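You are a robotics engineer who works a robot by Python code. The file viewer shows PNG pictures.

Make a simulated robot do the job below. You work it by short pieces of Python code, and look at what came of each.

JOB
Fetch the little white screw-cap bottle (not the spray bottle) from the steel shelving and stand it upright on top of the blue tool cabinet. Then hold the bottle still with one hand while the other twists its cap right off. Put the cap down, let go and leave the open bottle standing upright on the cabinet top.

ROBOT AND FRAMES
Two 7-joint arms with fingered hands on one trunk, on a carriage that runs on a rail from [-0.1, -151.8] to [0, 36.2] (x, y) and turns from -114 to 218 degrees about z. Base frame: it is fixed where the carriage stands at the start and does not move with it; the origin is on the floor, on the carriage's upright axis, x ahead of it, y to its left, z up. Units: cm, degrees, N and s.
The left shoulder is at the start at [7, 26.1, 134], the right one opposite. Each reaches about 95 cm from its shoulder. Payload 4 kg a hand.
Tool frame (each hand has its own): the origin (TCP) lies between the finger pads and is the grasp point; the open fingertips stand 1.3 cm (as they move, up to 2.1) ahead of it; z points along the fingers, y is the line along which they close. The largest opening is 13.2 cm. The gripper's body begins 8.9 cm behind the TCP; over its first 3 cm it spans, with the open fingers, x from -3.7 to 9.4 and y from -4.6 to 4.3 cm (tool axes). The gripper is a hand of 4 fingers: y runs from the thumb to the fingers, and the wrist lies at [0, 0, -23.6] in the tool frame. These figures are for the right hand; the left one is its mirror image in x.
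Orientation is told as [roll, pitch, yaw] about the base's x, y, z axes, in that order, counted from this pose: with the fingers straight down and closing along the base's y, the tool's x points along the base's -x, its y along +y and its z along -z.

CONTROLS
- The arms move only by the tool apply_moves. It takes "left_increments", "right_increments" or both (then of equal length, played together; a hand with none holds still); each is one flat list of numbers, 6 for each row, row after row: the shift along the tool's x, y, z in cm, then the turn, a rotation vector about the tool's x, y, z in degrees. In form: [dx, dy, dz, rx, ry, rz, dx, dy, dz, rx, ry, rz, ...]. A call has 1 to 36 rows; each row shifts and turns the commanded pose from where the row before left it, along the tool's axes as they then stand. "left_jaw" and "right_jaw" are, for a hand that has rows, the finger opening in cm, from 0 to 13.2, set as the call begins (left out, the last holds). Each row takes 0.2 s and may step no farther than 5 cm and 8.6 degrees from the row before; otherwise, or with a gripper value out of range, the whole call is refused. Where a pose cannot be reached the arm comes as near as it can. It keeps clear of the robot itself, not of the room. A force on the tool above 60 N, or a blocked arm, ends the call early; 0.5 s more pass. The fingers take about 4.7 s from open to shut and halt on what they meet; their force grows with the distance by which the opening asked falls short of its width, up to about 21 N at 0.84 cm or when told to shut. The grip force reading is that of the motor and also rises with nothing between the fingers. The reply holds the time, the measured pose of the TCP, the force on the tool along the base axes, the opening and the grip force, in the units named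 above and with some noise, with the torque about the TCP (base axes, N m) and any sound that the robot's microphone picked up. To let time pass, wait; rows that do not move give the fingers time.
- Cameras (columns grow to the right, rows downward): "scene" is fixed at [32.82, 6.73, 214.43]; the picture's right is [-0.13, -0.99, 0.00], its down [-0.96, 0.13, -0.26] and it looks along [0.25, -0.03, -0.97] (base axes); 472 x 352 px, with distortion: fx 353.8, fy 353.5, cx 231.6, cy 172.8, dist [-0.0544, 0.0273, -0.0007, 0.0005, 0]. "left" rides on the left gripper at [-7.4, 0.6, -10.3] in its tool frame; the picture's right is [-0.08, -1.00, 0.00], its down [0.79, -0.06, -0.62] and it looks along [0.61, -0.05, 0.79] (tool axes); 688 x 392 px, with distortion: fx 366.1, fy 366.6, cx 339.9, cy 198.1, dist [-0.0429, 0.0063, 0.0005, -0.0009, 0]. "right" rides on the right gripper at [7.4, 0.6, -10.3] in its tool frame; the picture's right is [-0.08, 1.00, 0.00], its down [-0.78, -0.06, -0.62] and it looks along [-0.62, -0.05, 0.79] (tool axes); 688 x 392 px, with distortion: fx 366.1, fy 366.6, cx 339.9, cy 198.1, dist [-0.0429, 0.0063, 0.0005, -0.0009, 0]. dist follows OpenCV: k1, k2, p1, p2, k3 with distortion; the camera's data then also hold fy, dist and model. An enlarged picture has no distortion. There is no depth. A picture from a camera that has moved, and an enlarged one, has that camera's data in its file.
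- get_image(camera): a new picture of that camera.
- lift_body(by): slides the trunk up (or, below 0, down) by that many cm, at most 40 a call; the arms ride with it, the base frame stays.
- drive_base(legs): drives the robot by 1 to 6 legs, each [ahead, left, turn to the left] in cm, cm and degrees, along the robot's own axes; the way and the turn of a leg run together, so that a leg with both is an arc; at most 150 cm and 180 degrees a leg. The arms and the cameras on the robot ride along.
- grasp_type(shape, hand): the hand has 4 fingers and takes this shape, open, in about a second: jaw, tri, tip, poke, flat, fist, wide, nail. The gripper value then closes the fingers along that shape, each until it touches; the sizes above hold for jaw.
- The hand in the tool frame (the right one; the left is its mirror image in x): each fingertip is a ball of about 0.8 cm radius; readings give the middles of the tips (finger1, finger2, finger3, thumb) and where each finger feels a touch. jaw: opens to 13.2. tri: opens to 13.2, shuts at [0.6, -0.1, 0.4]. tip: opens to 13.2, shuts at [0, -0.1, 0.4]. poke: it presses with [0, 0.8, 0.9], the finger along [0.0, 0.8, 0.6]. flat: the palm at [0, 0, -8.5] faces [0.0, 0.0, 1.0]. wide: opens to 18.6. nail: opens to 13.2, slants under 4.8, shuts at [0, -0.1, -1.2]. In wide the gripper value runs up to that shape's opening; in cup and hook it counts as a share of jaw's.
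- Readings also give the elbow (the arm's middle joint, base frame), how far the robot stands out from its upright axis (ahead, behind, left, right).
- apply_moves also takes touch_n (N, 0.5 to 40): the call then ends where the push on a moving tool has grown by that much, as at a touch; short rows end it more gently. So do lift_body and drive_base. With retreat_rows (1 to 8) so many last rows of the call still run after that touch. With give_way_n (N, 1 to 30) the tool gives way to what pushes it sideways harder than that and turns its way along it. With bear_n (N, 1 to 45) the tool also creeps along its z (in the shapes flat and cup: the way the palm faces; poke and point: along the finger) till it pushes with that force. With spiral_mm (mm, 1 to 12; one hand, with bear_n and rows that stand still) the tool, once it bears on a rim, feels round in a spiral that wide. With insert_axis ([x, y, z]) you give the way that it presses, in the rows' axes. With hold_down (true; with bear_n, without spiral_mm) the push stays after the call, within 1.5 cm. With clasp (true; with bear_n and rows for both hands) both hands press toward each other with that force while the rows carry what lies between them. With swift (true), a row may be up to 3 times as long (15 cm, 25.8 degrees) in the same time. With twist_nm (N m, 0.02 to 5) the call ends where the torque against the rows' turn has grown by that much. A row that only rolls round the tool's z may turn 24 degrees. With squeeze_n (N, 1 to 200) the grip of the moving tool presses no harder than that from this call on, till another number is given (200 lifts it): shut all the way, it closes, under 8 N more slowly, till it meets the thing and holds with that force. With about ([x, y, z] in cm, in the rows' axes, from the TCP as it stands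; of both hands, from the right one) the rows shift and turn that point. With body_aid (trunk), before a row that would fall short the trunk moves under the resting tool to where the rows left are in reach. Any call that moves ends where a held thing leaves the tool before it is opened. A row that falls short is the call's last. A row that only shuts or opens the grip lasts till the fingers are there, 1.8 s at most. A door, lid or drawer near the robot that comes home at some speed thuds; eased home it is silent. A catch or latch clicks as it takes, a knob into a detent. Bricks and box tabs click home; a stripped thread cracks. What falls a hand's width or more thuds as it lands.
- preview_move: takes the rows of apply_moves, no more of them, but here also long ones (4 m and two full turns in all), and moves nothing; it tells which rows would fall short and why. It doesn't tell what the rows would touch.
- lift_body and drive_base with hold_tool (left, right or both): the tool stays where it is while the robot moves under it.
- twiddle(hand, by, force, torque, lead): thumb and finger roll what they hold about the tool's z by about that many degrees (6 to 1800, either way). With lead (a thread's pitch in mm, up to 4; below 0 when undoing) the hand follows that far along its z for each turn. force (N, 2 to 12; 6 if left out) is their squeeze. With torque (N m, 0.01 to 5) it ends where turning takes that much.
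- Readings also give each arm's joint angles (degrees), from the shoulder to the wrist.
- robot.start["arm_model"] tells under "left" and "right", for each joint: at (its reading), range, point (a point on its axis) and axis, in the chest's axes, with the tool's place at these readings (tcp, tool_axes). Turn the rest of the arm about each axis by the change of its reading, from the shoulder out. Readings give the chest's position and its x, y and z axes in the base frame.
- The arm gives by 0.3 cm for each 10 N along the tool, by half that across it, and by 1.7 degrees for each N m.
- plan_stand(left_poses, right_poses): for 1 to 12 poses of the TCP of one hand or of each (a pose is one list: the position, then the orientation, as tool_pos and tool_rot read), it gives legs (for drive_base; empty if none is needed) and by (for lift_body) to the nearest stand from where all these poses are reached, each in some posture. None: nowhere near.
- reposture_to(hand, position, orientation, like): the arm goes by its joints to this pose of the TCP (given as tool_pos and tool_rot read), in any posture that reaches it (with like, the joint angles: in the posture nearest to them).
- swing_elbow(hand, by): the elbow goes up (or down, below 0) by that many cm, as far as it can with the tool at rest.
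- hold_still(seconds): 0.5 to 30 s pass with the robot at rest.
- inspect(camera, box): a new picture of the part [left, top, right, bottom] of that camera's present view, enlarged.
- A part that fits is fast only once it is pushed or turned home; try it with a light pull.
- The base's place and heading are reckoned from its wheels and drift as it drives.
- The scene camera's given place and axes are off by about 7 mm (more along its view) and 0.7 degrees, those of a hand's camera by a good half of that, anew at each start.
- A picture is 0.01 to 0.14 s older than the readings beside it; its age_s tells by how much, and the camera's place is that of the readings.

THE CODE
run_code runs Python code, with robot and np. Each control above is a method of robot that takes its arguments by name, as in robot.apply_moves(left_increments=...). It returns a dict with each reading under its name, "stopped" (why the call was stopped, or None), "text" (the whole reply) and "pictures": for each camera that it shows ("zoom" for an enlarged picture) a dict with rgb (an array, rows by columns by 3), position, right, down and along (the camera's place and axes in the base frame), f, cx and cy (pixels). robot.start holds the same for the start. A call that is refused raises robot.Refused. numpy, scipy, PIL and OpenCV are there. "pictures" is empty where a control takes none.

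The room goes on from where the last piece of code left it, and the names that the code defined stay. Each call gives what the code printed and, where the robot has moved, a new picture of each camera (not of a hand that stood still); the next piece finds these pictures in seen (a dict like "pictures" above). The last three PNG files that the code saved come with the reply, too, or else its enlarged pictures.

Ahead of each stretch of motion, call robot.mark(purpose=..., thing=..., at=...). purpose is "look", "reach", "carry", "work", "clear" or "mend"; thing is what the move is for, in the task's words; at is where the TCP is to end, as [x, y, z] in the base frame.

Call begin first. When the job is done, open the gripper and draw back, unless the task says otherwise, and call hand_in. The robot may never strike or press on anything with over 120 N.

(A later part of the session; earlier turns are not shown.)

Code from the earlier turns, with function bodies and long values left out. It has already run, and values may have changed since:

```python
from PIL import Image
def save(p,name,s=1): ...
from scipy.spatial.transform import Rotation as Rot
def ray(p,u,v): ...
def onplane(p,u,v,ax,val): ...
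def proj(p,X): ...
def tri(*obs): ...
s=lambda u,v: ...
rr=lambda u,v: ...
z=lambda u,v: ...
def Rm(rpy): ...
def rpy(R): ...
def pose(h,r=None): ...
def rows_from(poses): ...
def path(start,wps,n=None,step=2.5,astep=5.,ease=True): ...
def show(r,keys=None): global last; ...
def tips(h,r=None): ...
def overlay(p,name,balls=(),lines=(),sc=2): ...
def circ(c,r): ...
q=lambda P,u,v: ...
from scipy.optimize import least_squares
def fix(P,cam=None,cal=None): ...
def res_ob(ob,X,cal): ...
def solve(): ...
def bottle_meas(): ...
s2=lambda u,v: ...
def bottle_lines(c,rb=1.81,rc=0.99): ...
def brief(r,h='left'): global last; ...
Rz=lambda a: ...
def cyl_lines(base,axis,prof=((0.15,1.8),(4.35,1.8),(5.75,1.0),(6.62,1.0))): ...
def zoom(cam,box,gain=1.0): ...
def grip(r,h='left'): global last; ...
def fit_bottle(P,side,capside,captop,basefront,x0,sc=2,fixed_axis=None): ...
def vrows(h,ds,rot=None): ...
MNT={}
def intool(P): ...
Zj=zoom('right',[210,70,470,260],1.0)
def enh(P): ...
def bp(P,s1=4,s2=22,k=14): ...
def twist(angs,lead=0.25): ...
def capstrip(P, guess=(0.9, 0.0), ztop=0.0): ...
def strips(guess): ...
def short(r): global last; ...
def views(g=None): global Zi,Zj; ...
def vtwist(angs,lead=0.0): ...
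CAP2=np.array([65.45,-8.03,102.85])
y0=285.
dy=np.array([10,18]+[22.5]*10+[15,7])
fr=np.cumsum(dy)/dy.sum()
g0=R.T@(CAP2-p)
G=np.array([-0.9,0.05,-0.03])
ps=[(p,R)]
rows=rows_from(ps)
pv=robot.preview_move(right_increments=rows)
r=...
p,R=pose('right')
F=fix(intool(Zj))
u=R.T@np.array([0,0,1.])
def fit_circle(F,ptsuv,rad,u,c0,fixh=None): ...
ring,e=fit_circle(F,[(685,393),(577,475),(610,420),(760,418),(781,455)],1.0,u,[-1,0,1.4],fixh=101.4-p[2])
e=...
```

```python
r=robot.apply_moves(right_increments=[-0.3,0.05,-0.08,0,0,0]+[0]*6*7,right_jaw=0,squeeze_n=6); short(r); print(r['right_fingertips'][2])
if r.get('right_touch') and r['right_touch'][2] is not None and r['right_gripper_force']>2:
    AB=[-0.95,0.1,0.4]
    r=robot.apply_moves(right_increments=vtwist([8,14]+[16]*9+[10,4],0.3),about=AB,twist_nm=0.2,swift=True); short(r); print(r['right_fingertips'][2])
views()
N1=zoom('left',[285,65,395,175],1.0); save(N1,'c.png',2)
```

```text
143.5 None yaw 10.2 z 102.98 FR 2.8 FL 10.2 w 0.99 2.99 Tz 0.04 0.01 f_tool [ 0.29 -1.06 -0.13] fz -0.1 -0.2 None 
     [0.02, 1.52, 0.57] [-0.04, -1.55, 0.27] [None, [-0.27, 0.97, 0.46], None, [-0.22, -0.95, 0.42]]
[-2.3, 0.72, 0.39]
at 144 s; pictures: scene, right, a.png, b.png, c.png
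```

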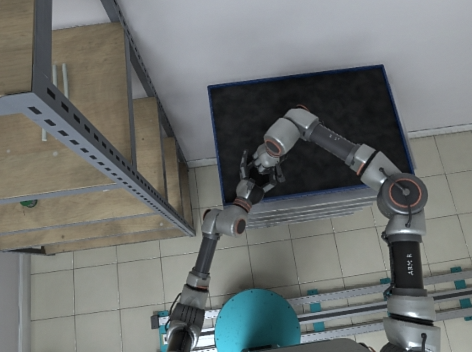

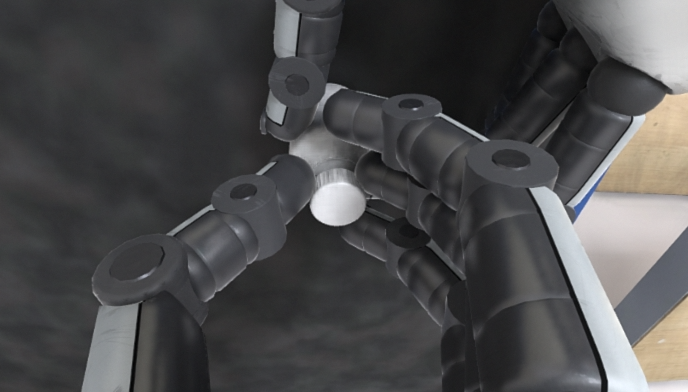

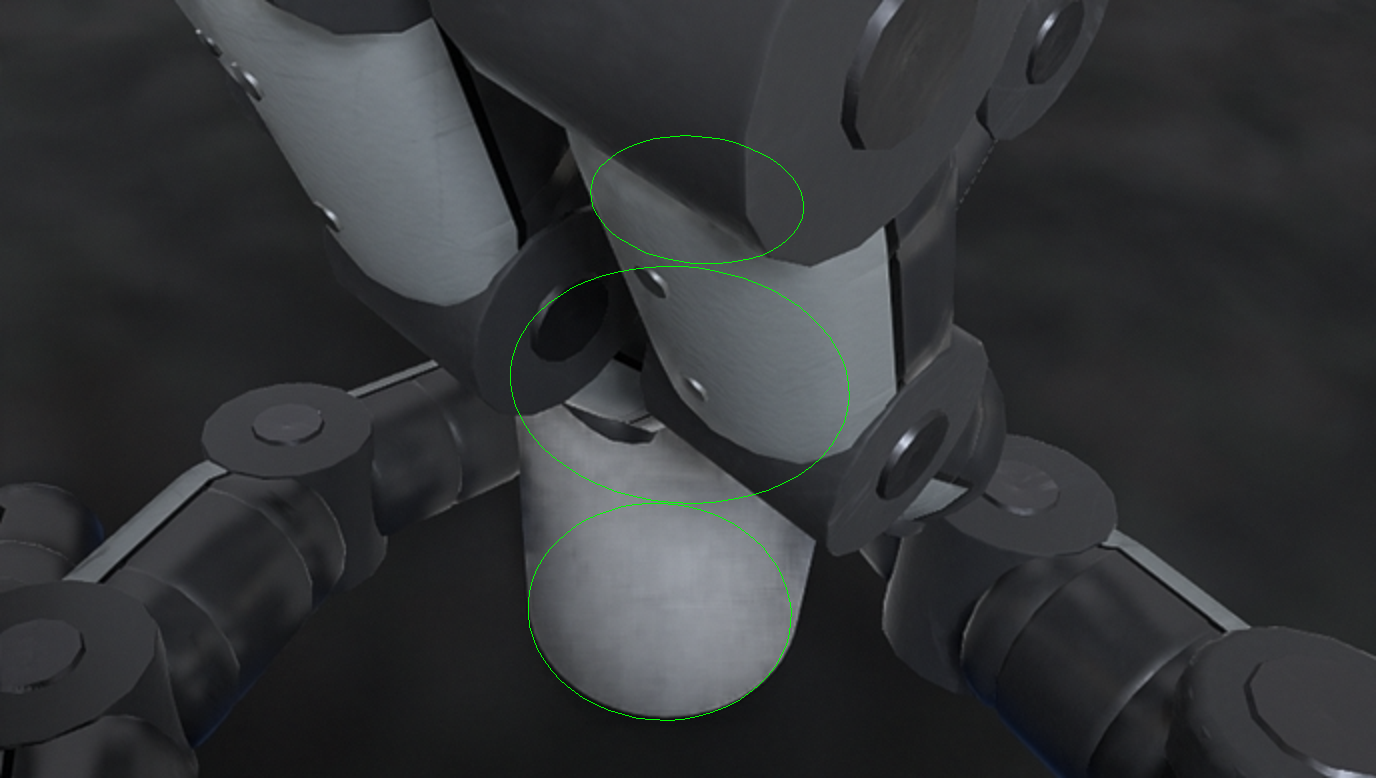

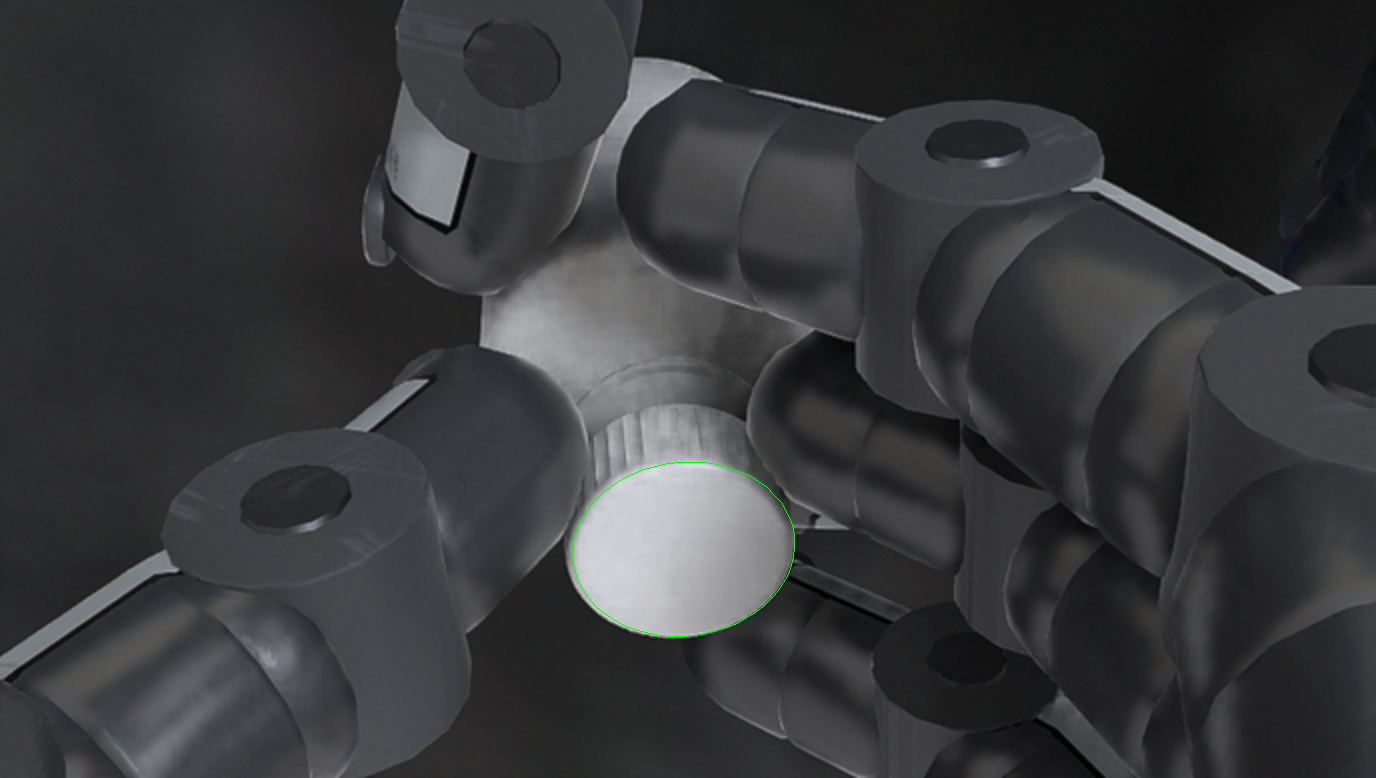

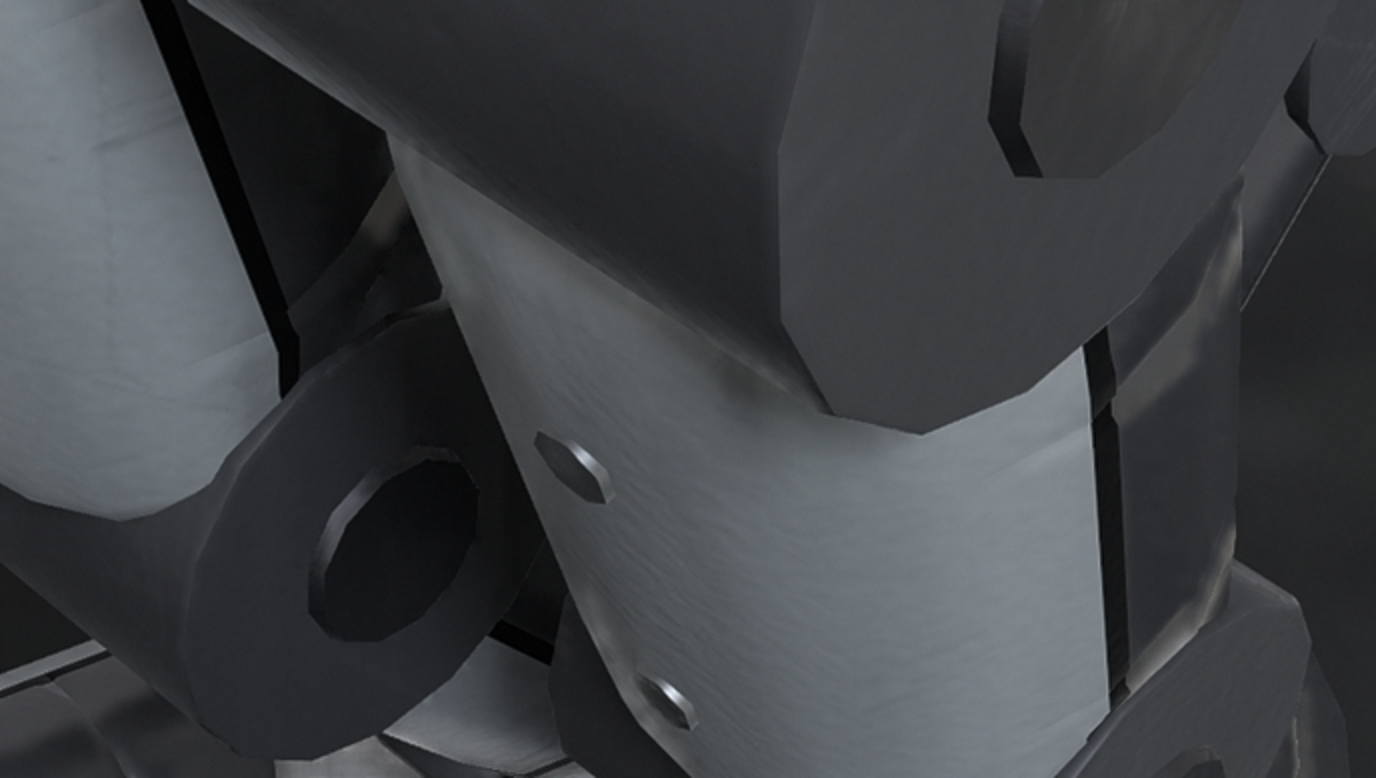

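```python
AB=[-0.88,0.06,0.4]
r=robot.apply_moves(right_increments=vtwist([0,0,2,6,12]+[16]*9+[10,4],0.3),about=AB,twist_nm=0.2,swift=True); short(r); print(r['right_fingertips'][2])
views()
N1=zoom('left',[285,55,395,175],1.0); save(N1,'c.png',2)
```

```text
147.2 None yaw -171.9 z 103.08 FR 6.1 FL 10.0 w 0.67 2.98 Tz 0.01 0.04 f_tool [-1.55  1.33  0.26] fz -0.2 0.1 None 
     [0.05, 1.44, 0.55] [0.0, -1.56, 0.33] [None, [-0.31, 0.8, 0.53], [-1.65, 0.32, 0.36], [-0.31, -0.74, 0.41]]
[-2.31, 0.5, 0.5]
at 147 s; pictures: scene, right, a.png, b.png, c.png
```

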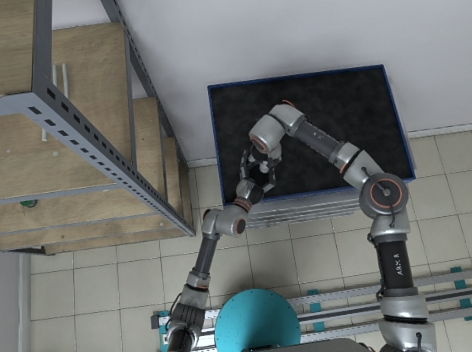

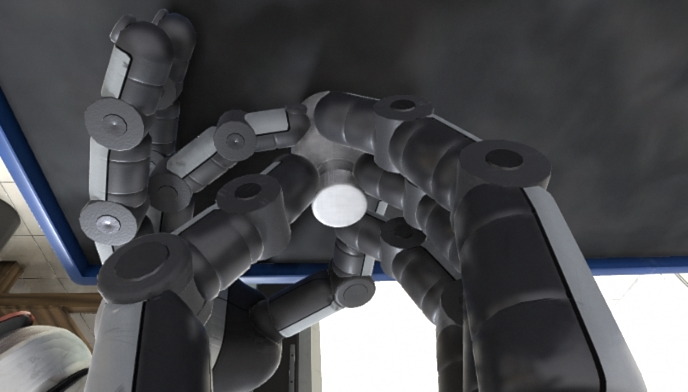

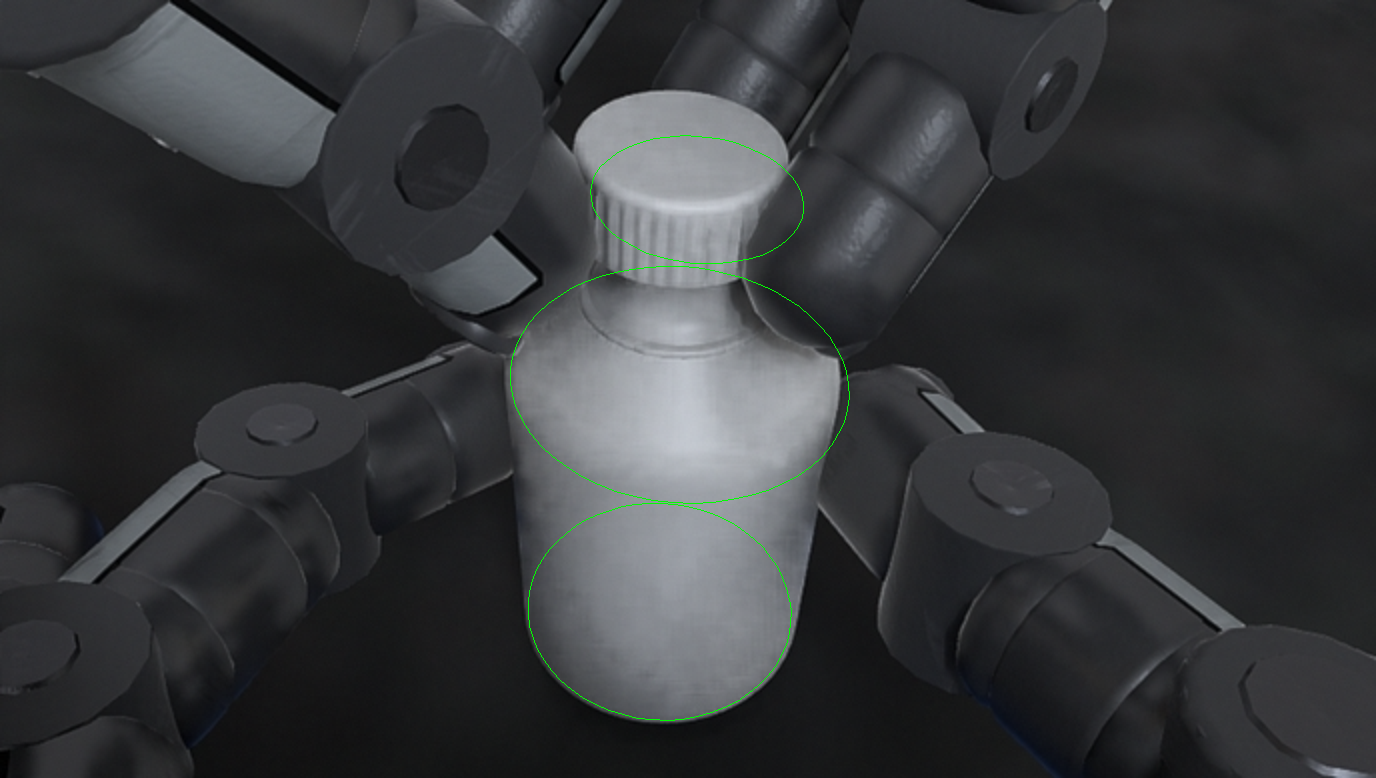

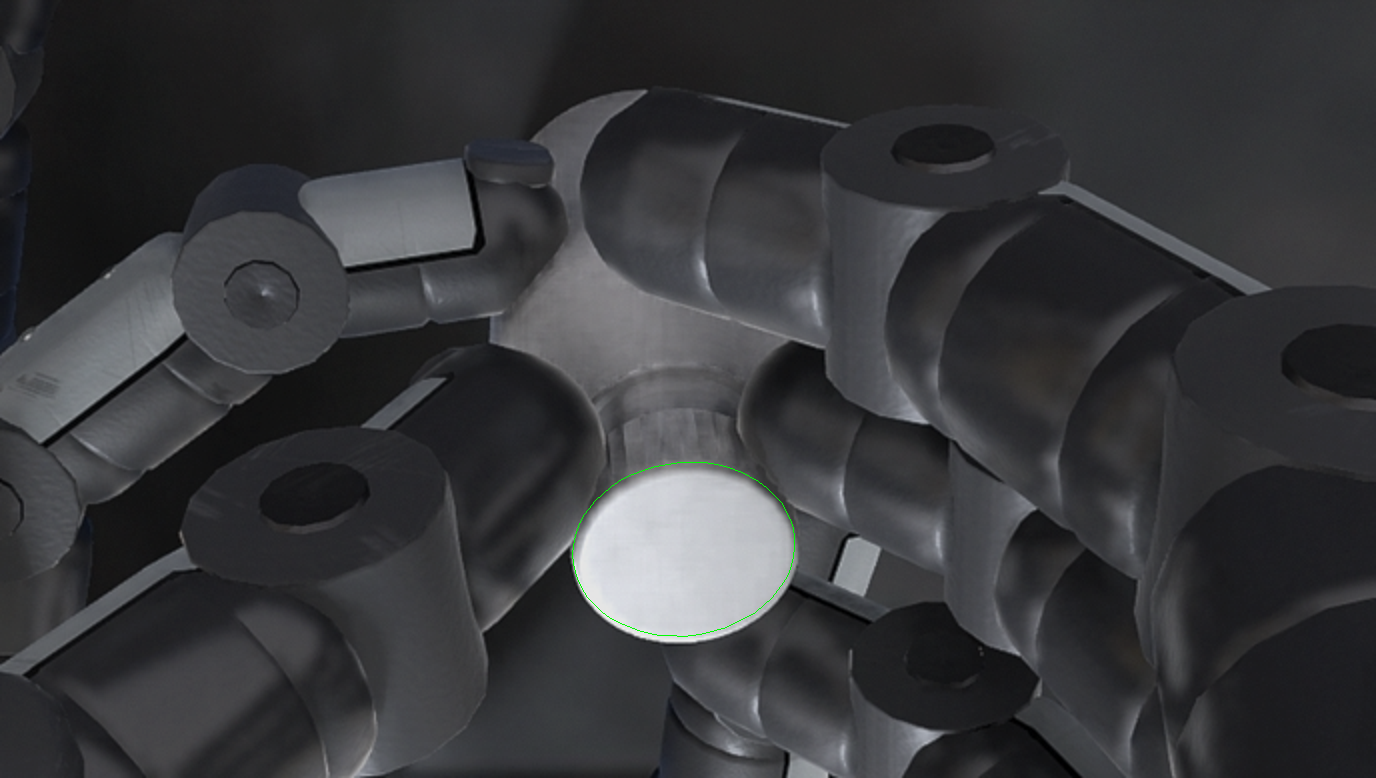

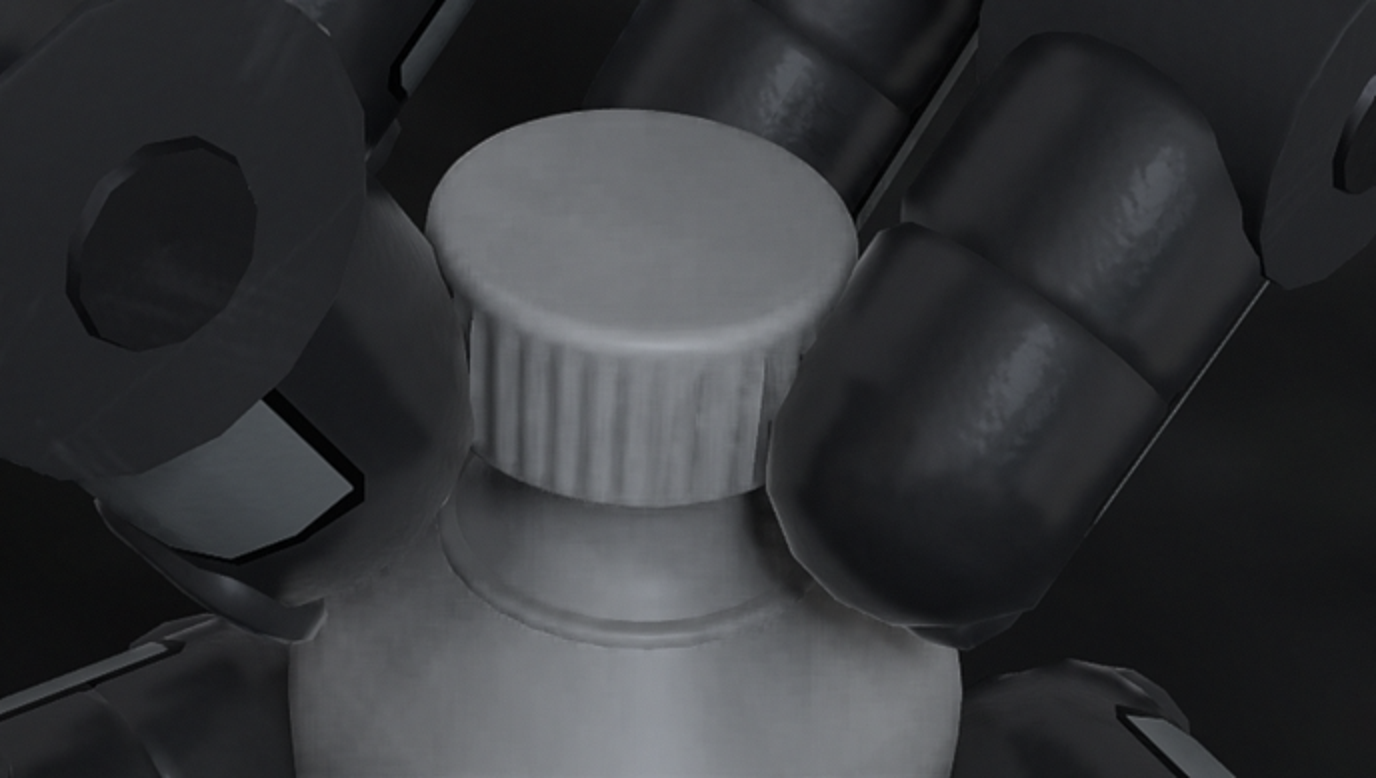

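```python
rows=vtwist([6,14,16,16,16,16,10,4],0.4); rows[0]-=0.06; rows[1]+=0.05; rows[6]-=0.05; rows[7]+=0.04
r=robot.apply_moves(right_increments=rows,about=[-0.92,0.06,0.4],twist_nm=0.2,swift=True); short(r)
Na=zoom('left',[270,35,410,175],1.0)
if r['stopped'] is None:
    r=robot.apply_moves(right_increments=vrows('right',[0.1]*3),touch_n=2.0); short(r)
views()
N1=zoom('left',[270,35,410,175],1.0); Image.fromarray(np.hstack([Na['rgb'],N1['rgb']])).save('c.png')
```

```text
149.2 None yaw -73.8 z 103.3 FR 3.8 FL 10.3 w 0.58 2.98 Tz 0.0 -0.01 f_tool [0.01 0.09 0.91] fz -1.4 0.4 None 
     [-0.02, 1.42, 0.49] [-0.03, -1.6, 0.3] [None, [-0.28, 0.82, 0.46], [-1.75, 0.21, 0.36], [-0.34, -0.8, 0.4]]
150.1 None yaw -73.9 z 103.55 FR 3.5 FL 10.5 w 0.57 2.98 Tz 0.01 0.02 f_tool [-0.1   0.35 -0.13] fz -0.1 -0.4 None 
     [0.02, 1.27, 0.48] [-0.03, -1.6, 0.3] [None, [-0.3, 0.76, 0.55], [-1.61, 0.27, 0.41], [-0.28, -0.92, 0.4]]
at 150 s; pictures: scene, right, a.png, b.png, c.png
```

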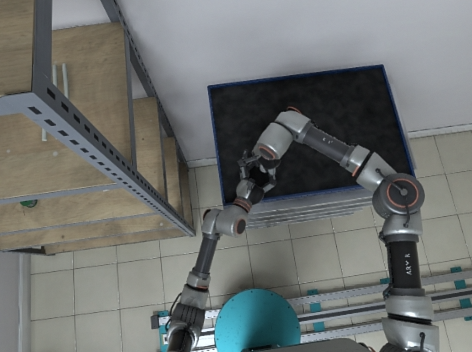

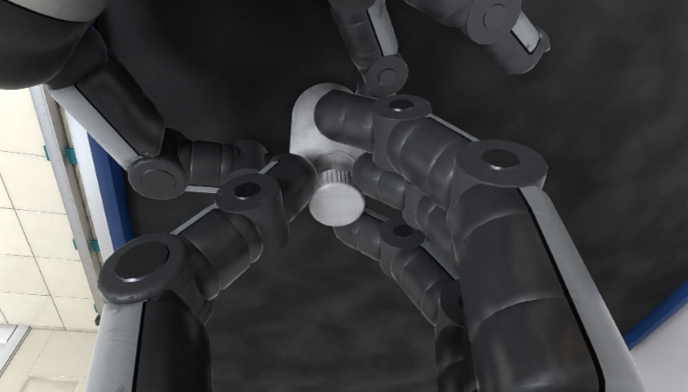

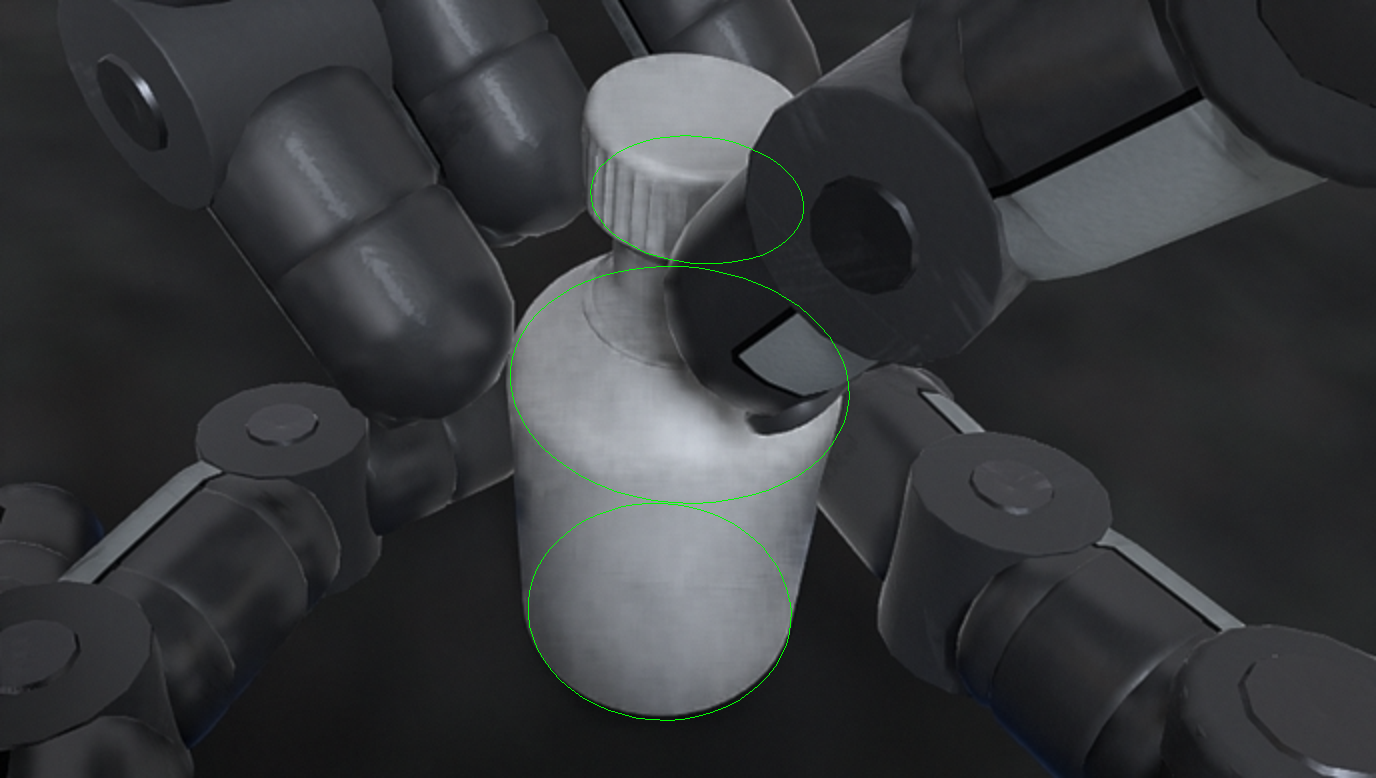

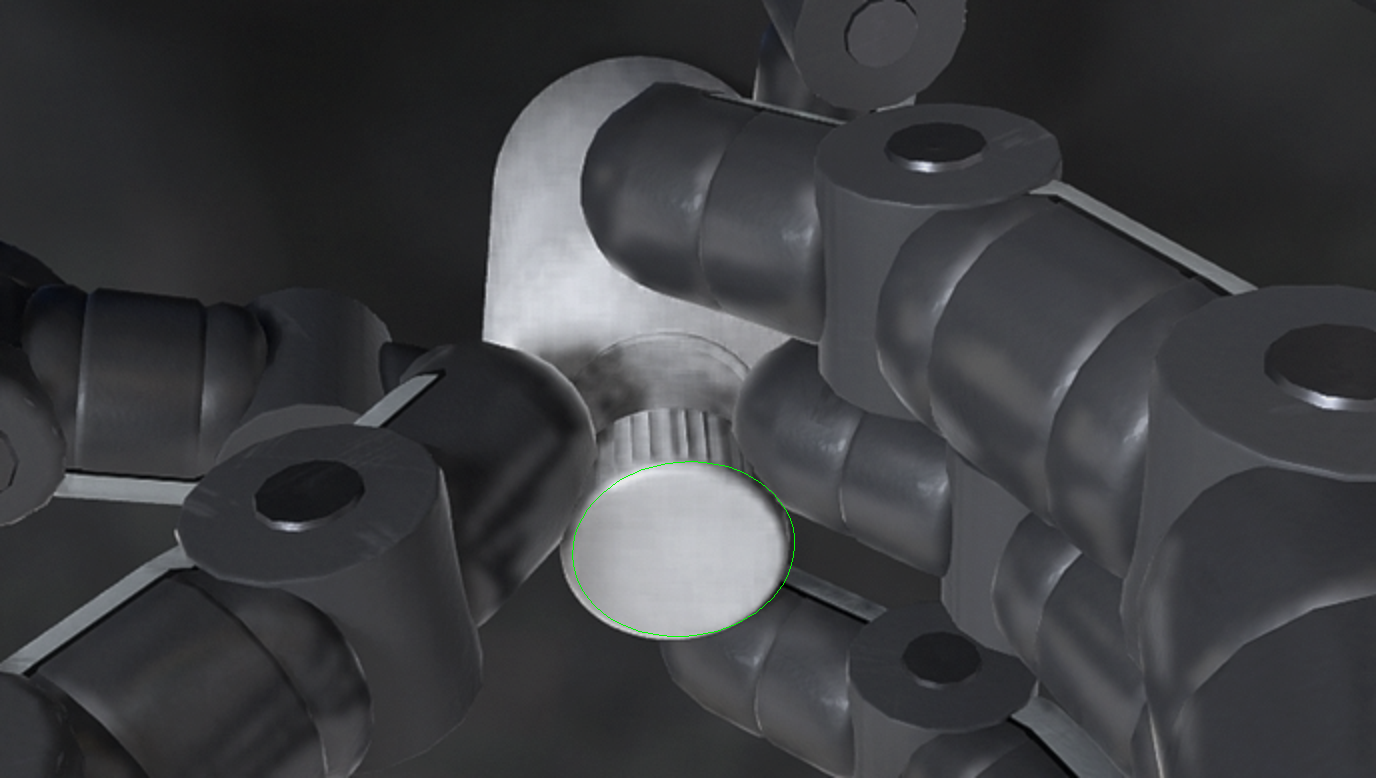

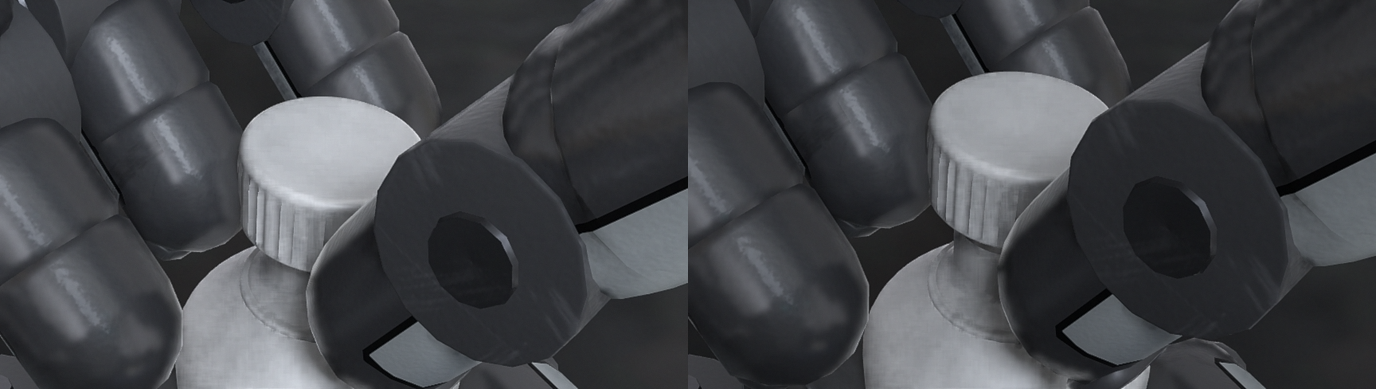

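```python
p,R=pose('right')
tgt=np.array([71.5,-21,98.4])
robot.mark(purpose='carry',thing='bottle cap',at=[71.5,-21,97.4])
ps=[(p,R)]+[(p+[0,0,d],R) for d in (0.25,0.6,1.1)]
ps+=path(ps[-1],[(p+[0.8,-1.6,2.0],Rz(-3)@R),(p+[3.2,-7,1.6],Rz(-16)@R),([71.0,-20,101.3],Rz(-29)@R),(tgt,Rz(-30)@R)],n=14)[1:]
rows=rows_from(ps)
pv=robot.preview_move(right_increments=rows); print(pv['text'][:100])
if pv['text'].startswith('every'):
    r=robot.apply_moves(right_increments=rows); short(r)
    if r['stopped'] is None:
        r=robot.apply_moves(right_increments=vrows('right',[-0.35,-0.25]+[-0.12]*8),touch_n=2.0); short(r); print(r['right_tool_pos'])
views()
```

```text
every row is in reach
right fingertips at the last pose, as now bent (base frame): [[72.3, -18.8, 98
153.9 None yaw -104.0 z 98.33 FR 4.5 FL 9.9 w 0.55 2.98 Tz 0.02 -0.01 f_tool [ 0.4   0.4  -0.52] fz 0.9 -0.2 None 
     [0.06, 1.34, 0.54] [-0.03, -1.6, 0.3] [None, [-0.21, 0.82, 0.53], [-1.67, 0.3, 0.42], [-0.3, -0.88, 0.43]]
155.5 stopped in row 6 (right hand): the force on the tool changed by as much as was asked; the commanded pose now lies on the row's line, as far along as the tool got yaw -104.0 z 97.71 FR 5.0 FL 10.8 w 0.51 2.96 Tz 0.0 0.01 f_tool [-0.27 -0.43 -0.33] fz 0.8 0.2 None 
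     [0.02, 1.27, 0.57] [-0.03, -1.6, 0.3] [None, [-0.32, 0.85, 0.59], [-1.72, 0.28, 0.51], [-0.26, -1.02, 0.61]]
[71.36, -21.05, 97.71]
at 156 s; pictures: scene, right, a.png, b.png
```

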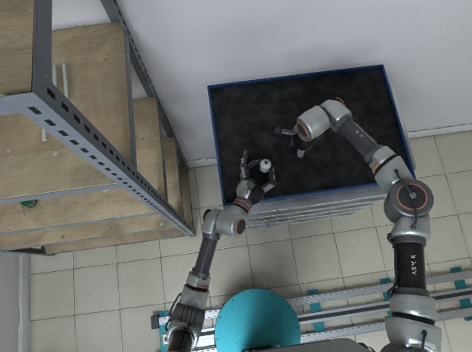

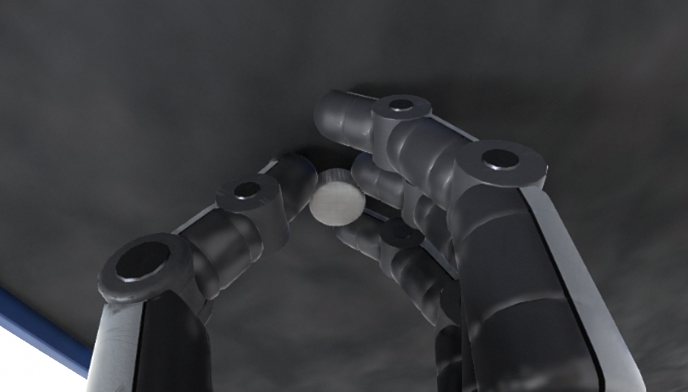

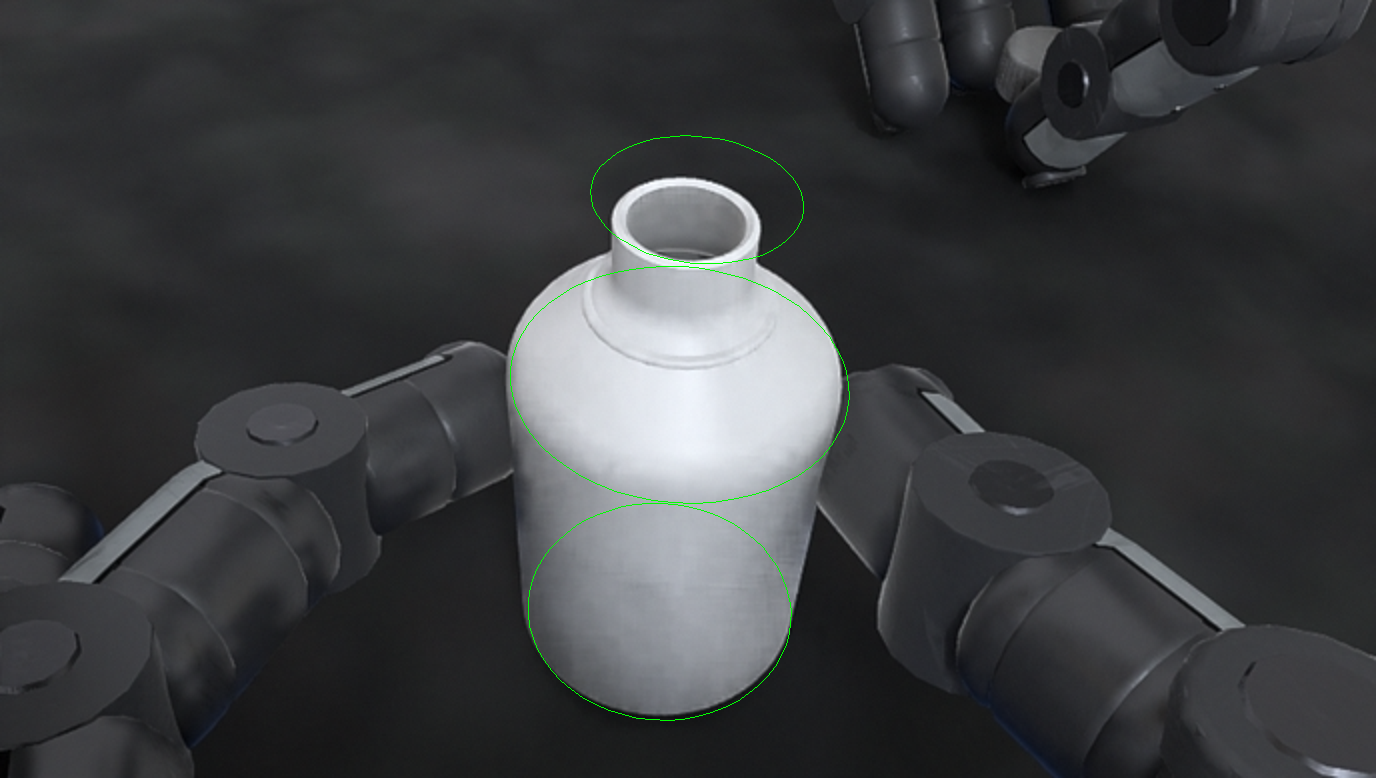

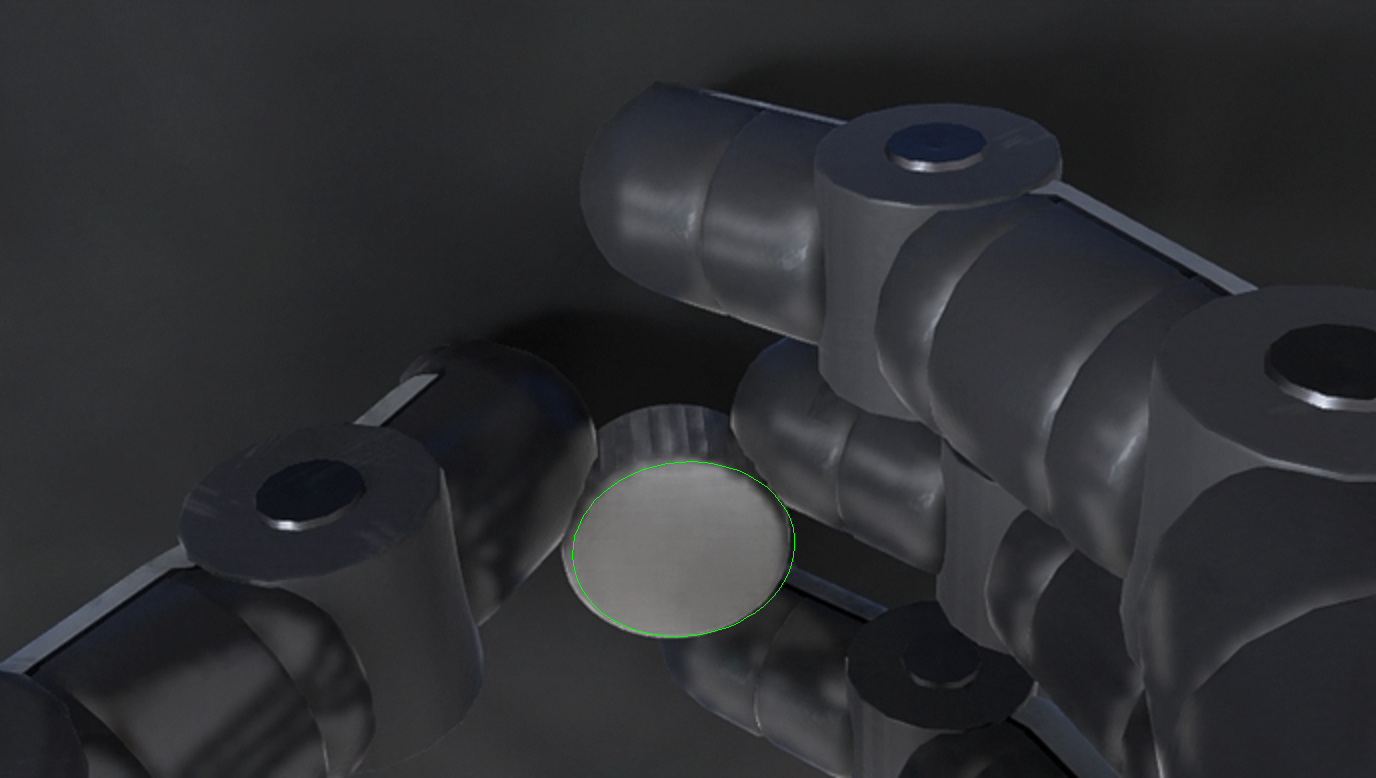

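```python
robot.mark(purpose='clear',thing='bottle cap',at=[71.4,-21,101])
r=robot.apply_moves(right_increments=vrows('right',[0,0,0.1,0.1]),right_jaw=3.6); short(r)
if not r.get('right_touch'):
    robot.mark(purpose='clear',thing='open bottle',at=[65.0,-7.8,99.7])
    r=robot.apply_moves(left_increments=[0]*6*5,right_increments=vrows('right',[0.4,0.8,1.0,1.0,0.8]),left_jaw=6.0,right_jaw=5.0); grip(r); grip(r,'right')
views()
```

```text
157.8 None yaw -104.0 z 97.91 FR 0.1 FL 9.9 w 3.65 2.96 Tz -0.02 -0.02 f_tool [-0.02 -0.31  0.13] fz -0.2 0.1 None 
     [-0.02, 2.59, 0.56] [0.09, -2.89, 0.45] None
159.3 None [64.98, -7.72, 99.72] [-0.8, -78.6, -36.4] w 5.87 F 0.2 
   tips [[-2.33, 10.13, -1.06], [0.02, 3.74, 0.6], [2.28, 10.09, -1.18], [0.0, -3.92, 0.39]] 
   touch None 
   force [-1.0, -0.3, -0.1] [0.0, 0.0, -0.01] None
159.3 None [71.43, -21.02, 101.79] [4.3, 0.0, -104.1] w 4.91 F 0.0 
   tips [[2.32, 3.33, 0.52], [-0.03, 3.29, 0.66], [-2.34, 3.32, 0.52], [-0.01, -3.43, 0.42]] 
   touch None 
   force [-1.0, 0.3, -0.1] [0.01, -0.01, 0.0] None
at 159 s; pictures: scene, right, left, a.png, b.png
```

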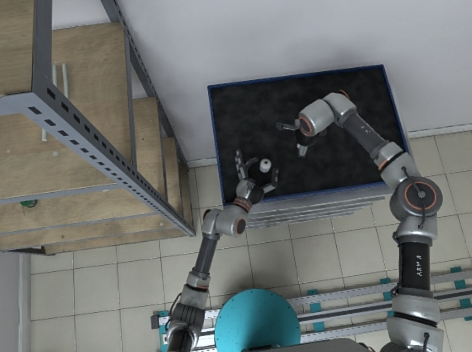

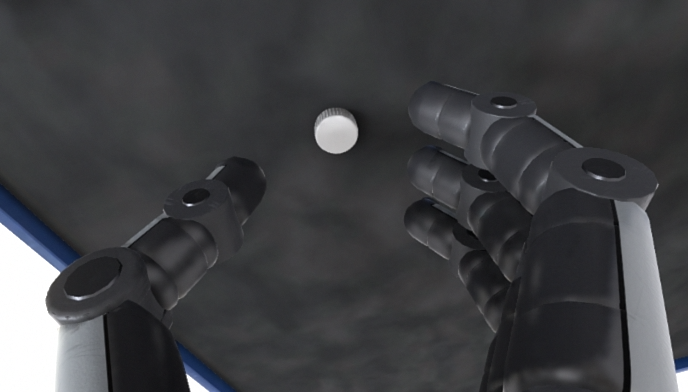

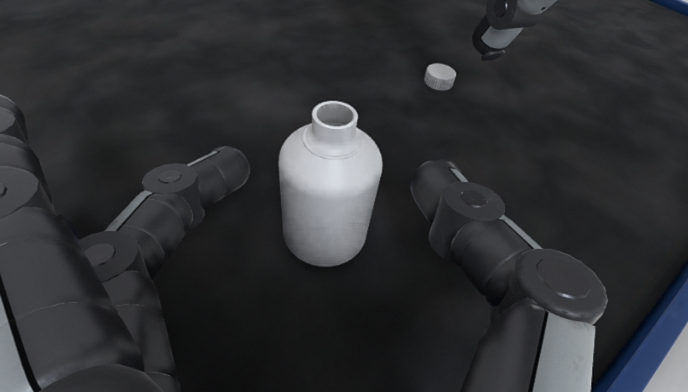

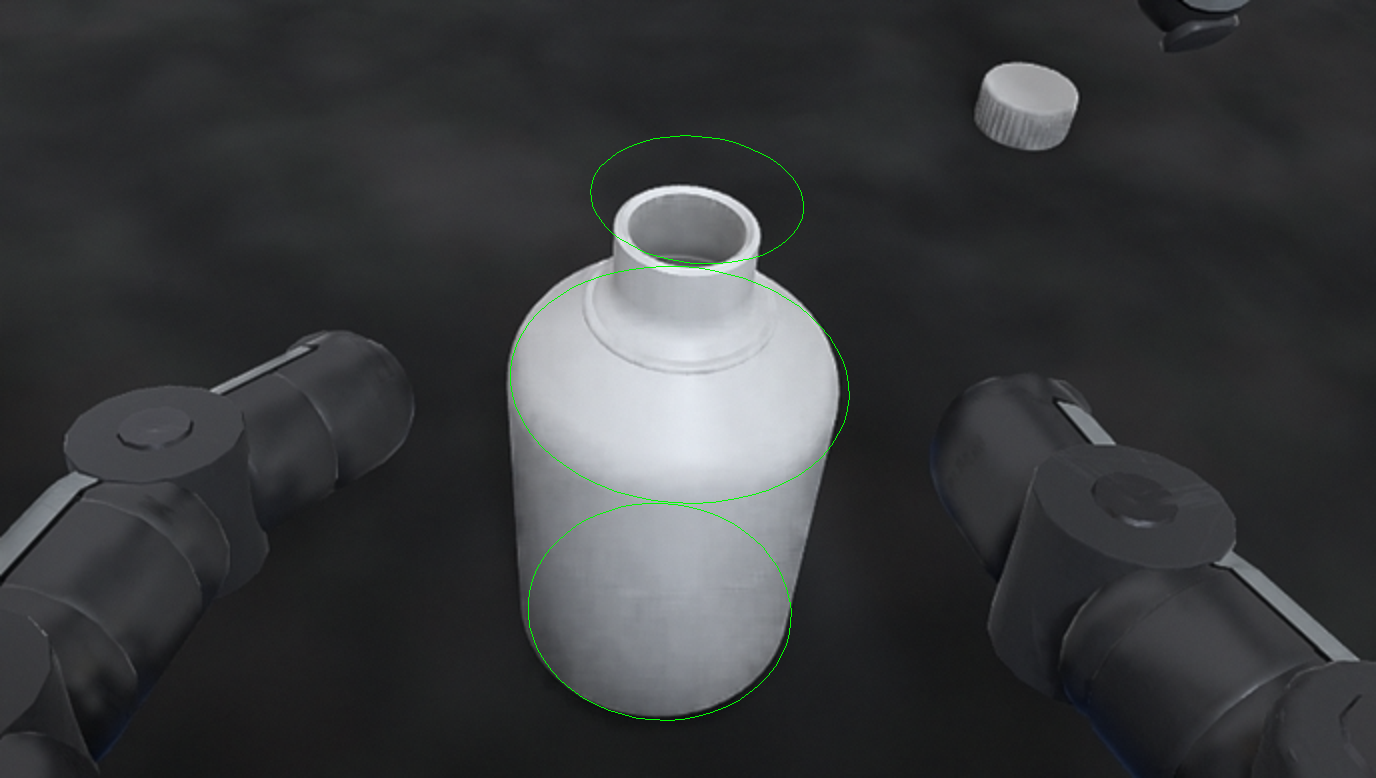

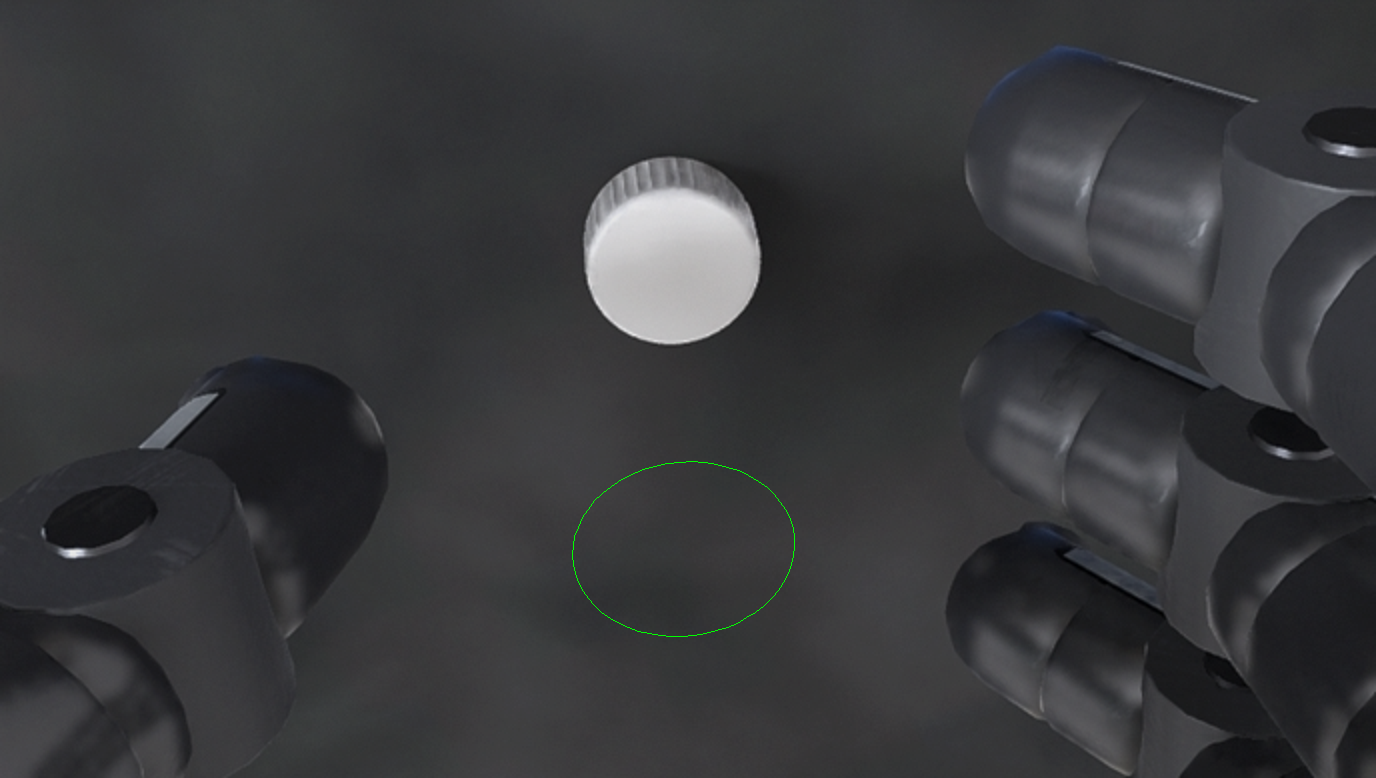

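```python
pl,Rl=pose('left');pr,Rr=pose('right')
psL=path((pl,Rl),[(pl-5*Rl[:,2]+[0,0,1.2],Rl),([50,4,109],Rl)],n=13)
psR=path((pr,Rr),[([64,-30,122],[0,0,-120])],n=13)
rowsL=rows_from(psL);rowsR=rows_from(psR)
pv=robot.preview_move(left_increments=rowsL,right_increments=rowsR); print(pv['text'][:160])
if pv['text'].startswith('every'):
    robot.mark(purpose='clear',thing='open bottle and its cap',at=[50,4,109])
    r=robot.apply_moves(left_increments=rowsL,right_increments=rowsR,left_jaw=11,right_jaw=11); brief(r,'both')
save(zoom('scene',[225,120,335,200]),'a.png',2)
save(zoom('left',[250,0,470,130]),'b.png',2)
save(zoom('scene',[30,180,130,275]),'c.png',2)
```

```text
every row is in reach
left fingertips at the last pose, as now bent (base frame): [[55.7, 12.3, 111.5], [52.8, 6.6, 108.9], [54.9, 12.9, 106.9], [48.0, 0.5, 108
stopped None t 162.4
  left_tool_pos [50.2, 3.86, 109.01]
  left_tool_rot [-0.8, -78.6, -36.4]
  left_ft_force [0.4, -0.4, 0.7]
  left_ft_torque [0.01, -0.01, -0.02]
  left_gripper_width 10.86
  left_gripper_force 0.0
  left_shape tip
  left_fingertips [[-2.2, 10.28, -1.2], [0.01, 6.36, 0.49], [2.28, 10.09, -1.18], [0.06, -6.48, 0.28]]
  left_joint angles [-6.6, 8.5, -11.4, 129.0, -143.4, 46.4, -114.6]
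  left_elbow [5.74, 30.91, 96.93]
  right_tool_pos [64.01, -29.81, 122.11]
  right_tool_rot [-0.1, 0.0, -119.6]
  right_ft_force [-0.2, 0.5, 0.0]
  right_ft_torque [0.0, 0.03, -0.03]
  right_gripper_width 10.92
  right_gripper_force 0.1
  right_shape jaw
  right_fingertips [[2.33, 6.21, 0.64], [0.0, 6.33, 0.49], [-2.34, 6.22, 0.63], [0.02, -6.5, 0.41]]
  right_joint angles [104.4, 40.6, -96.4, 68.0, -81.0, 96.9, -123.2]
  right_elbow [36.34, -48.01, 141.32]
  left joints allow a turn about the tool's z of [100.0, -40.0]
  right joints allow a turn about the tool's z of [300.0, -50.0]
at 162 s; pictures: scene, right, left, a.png, b.png, c.png
```

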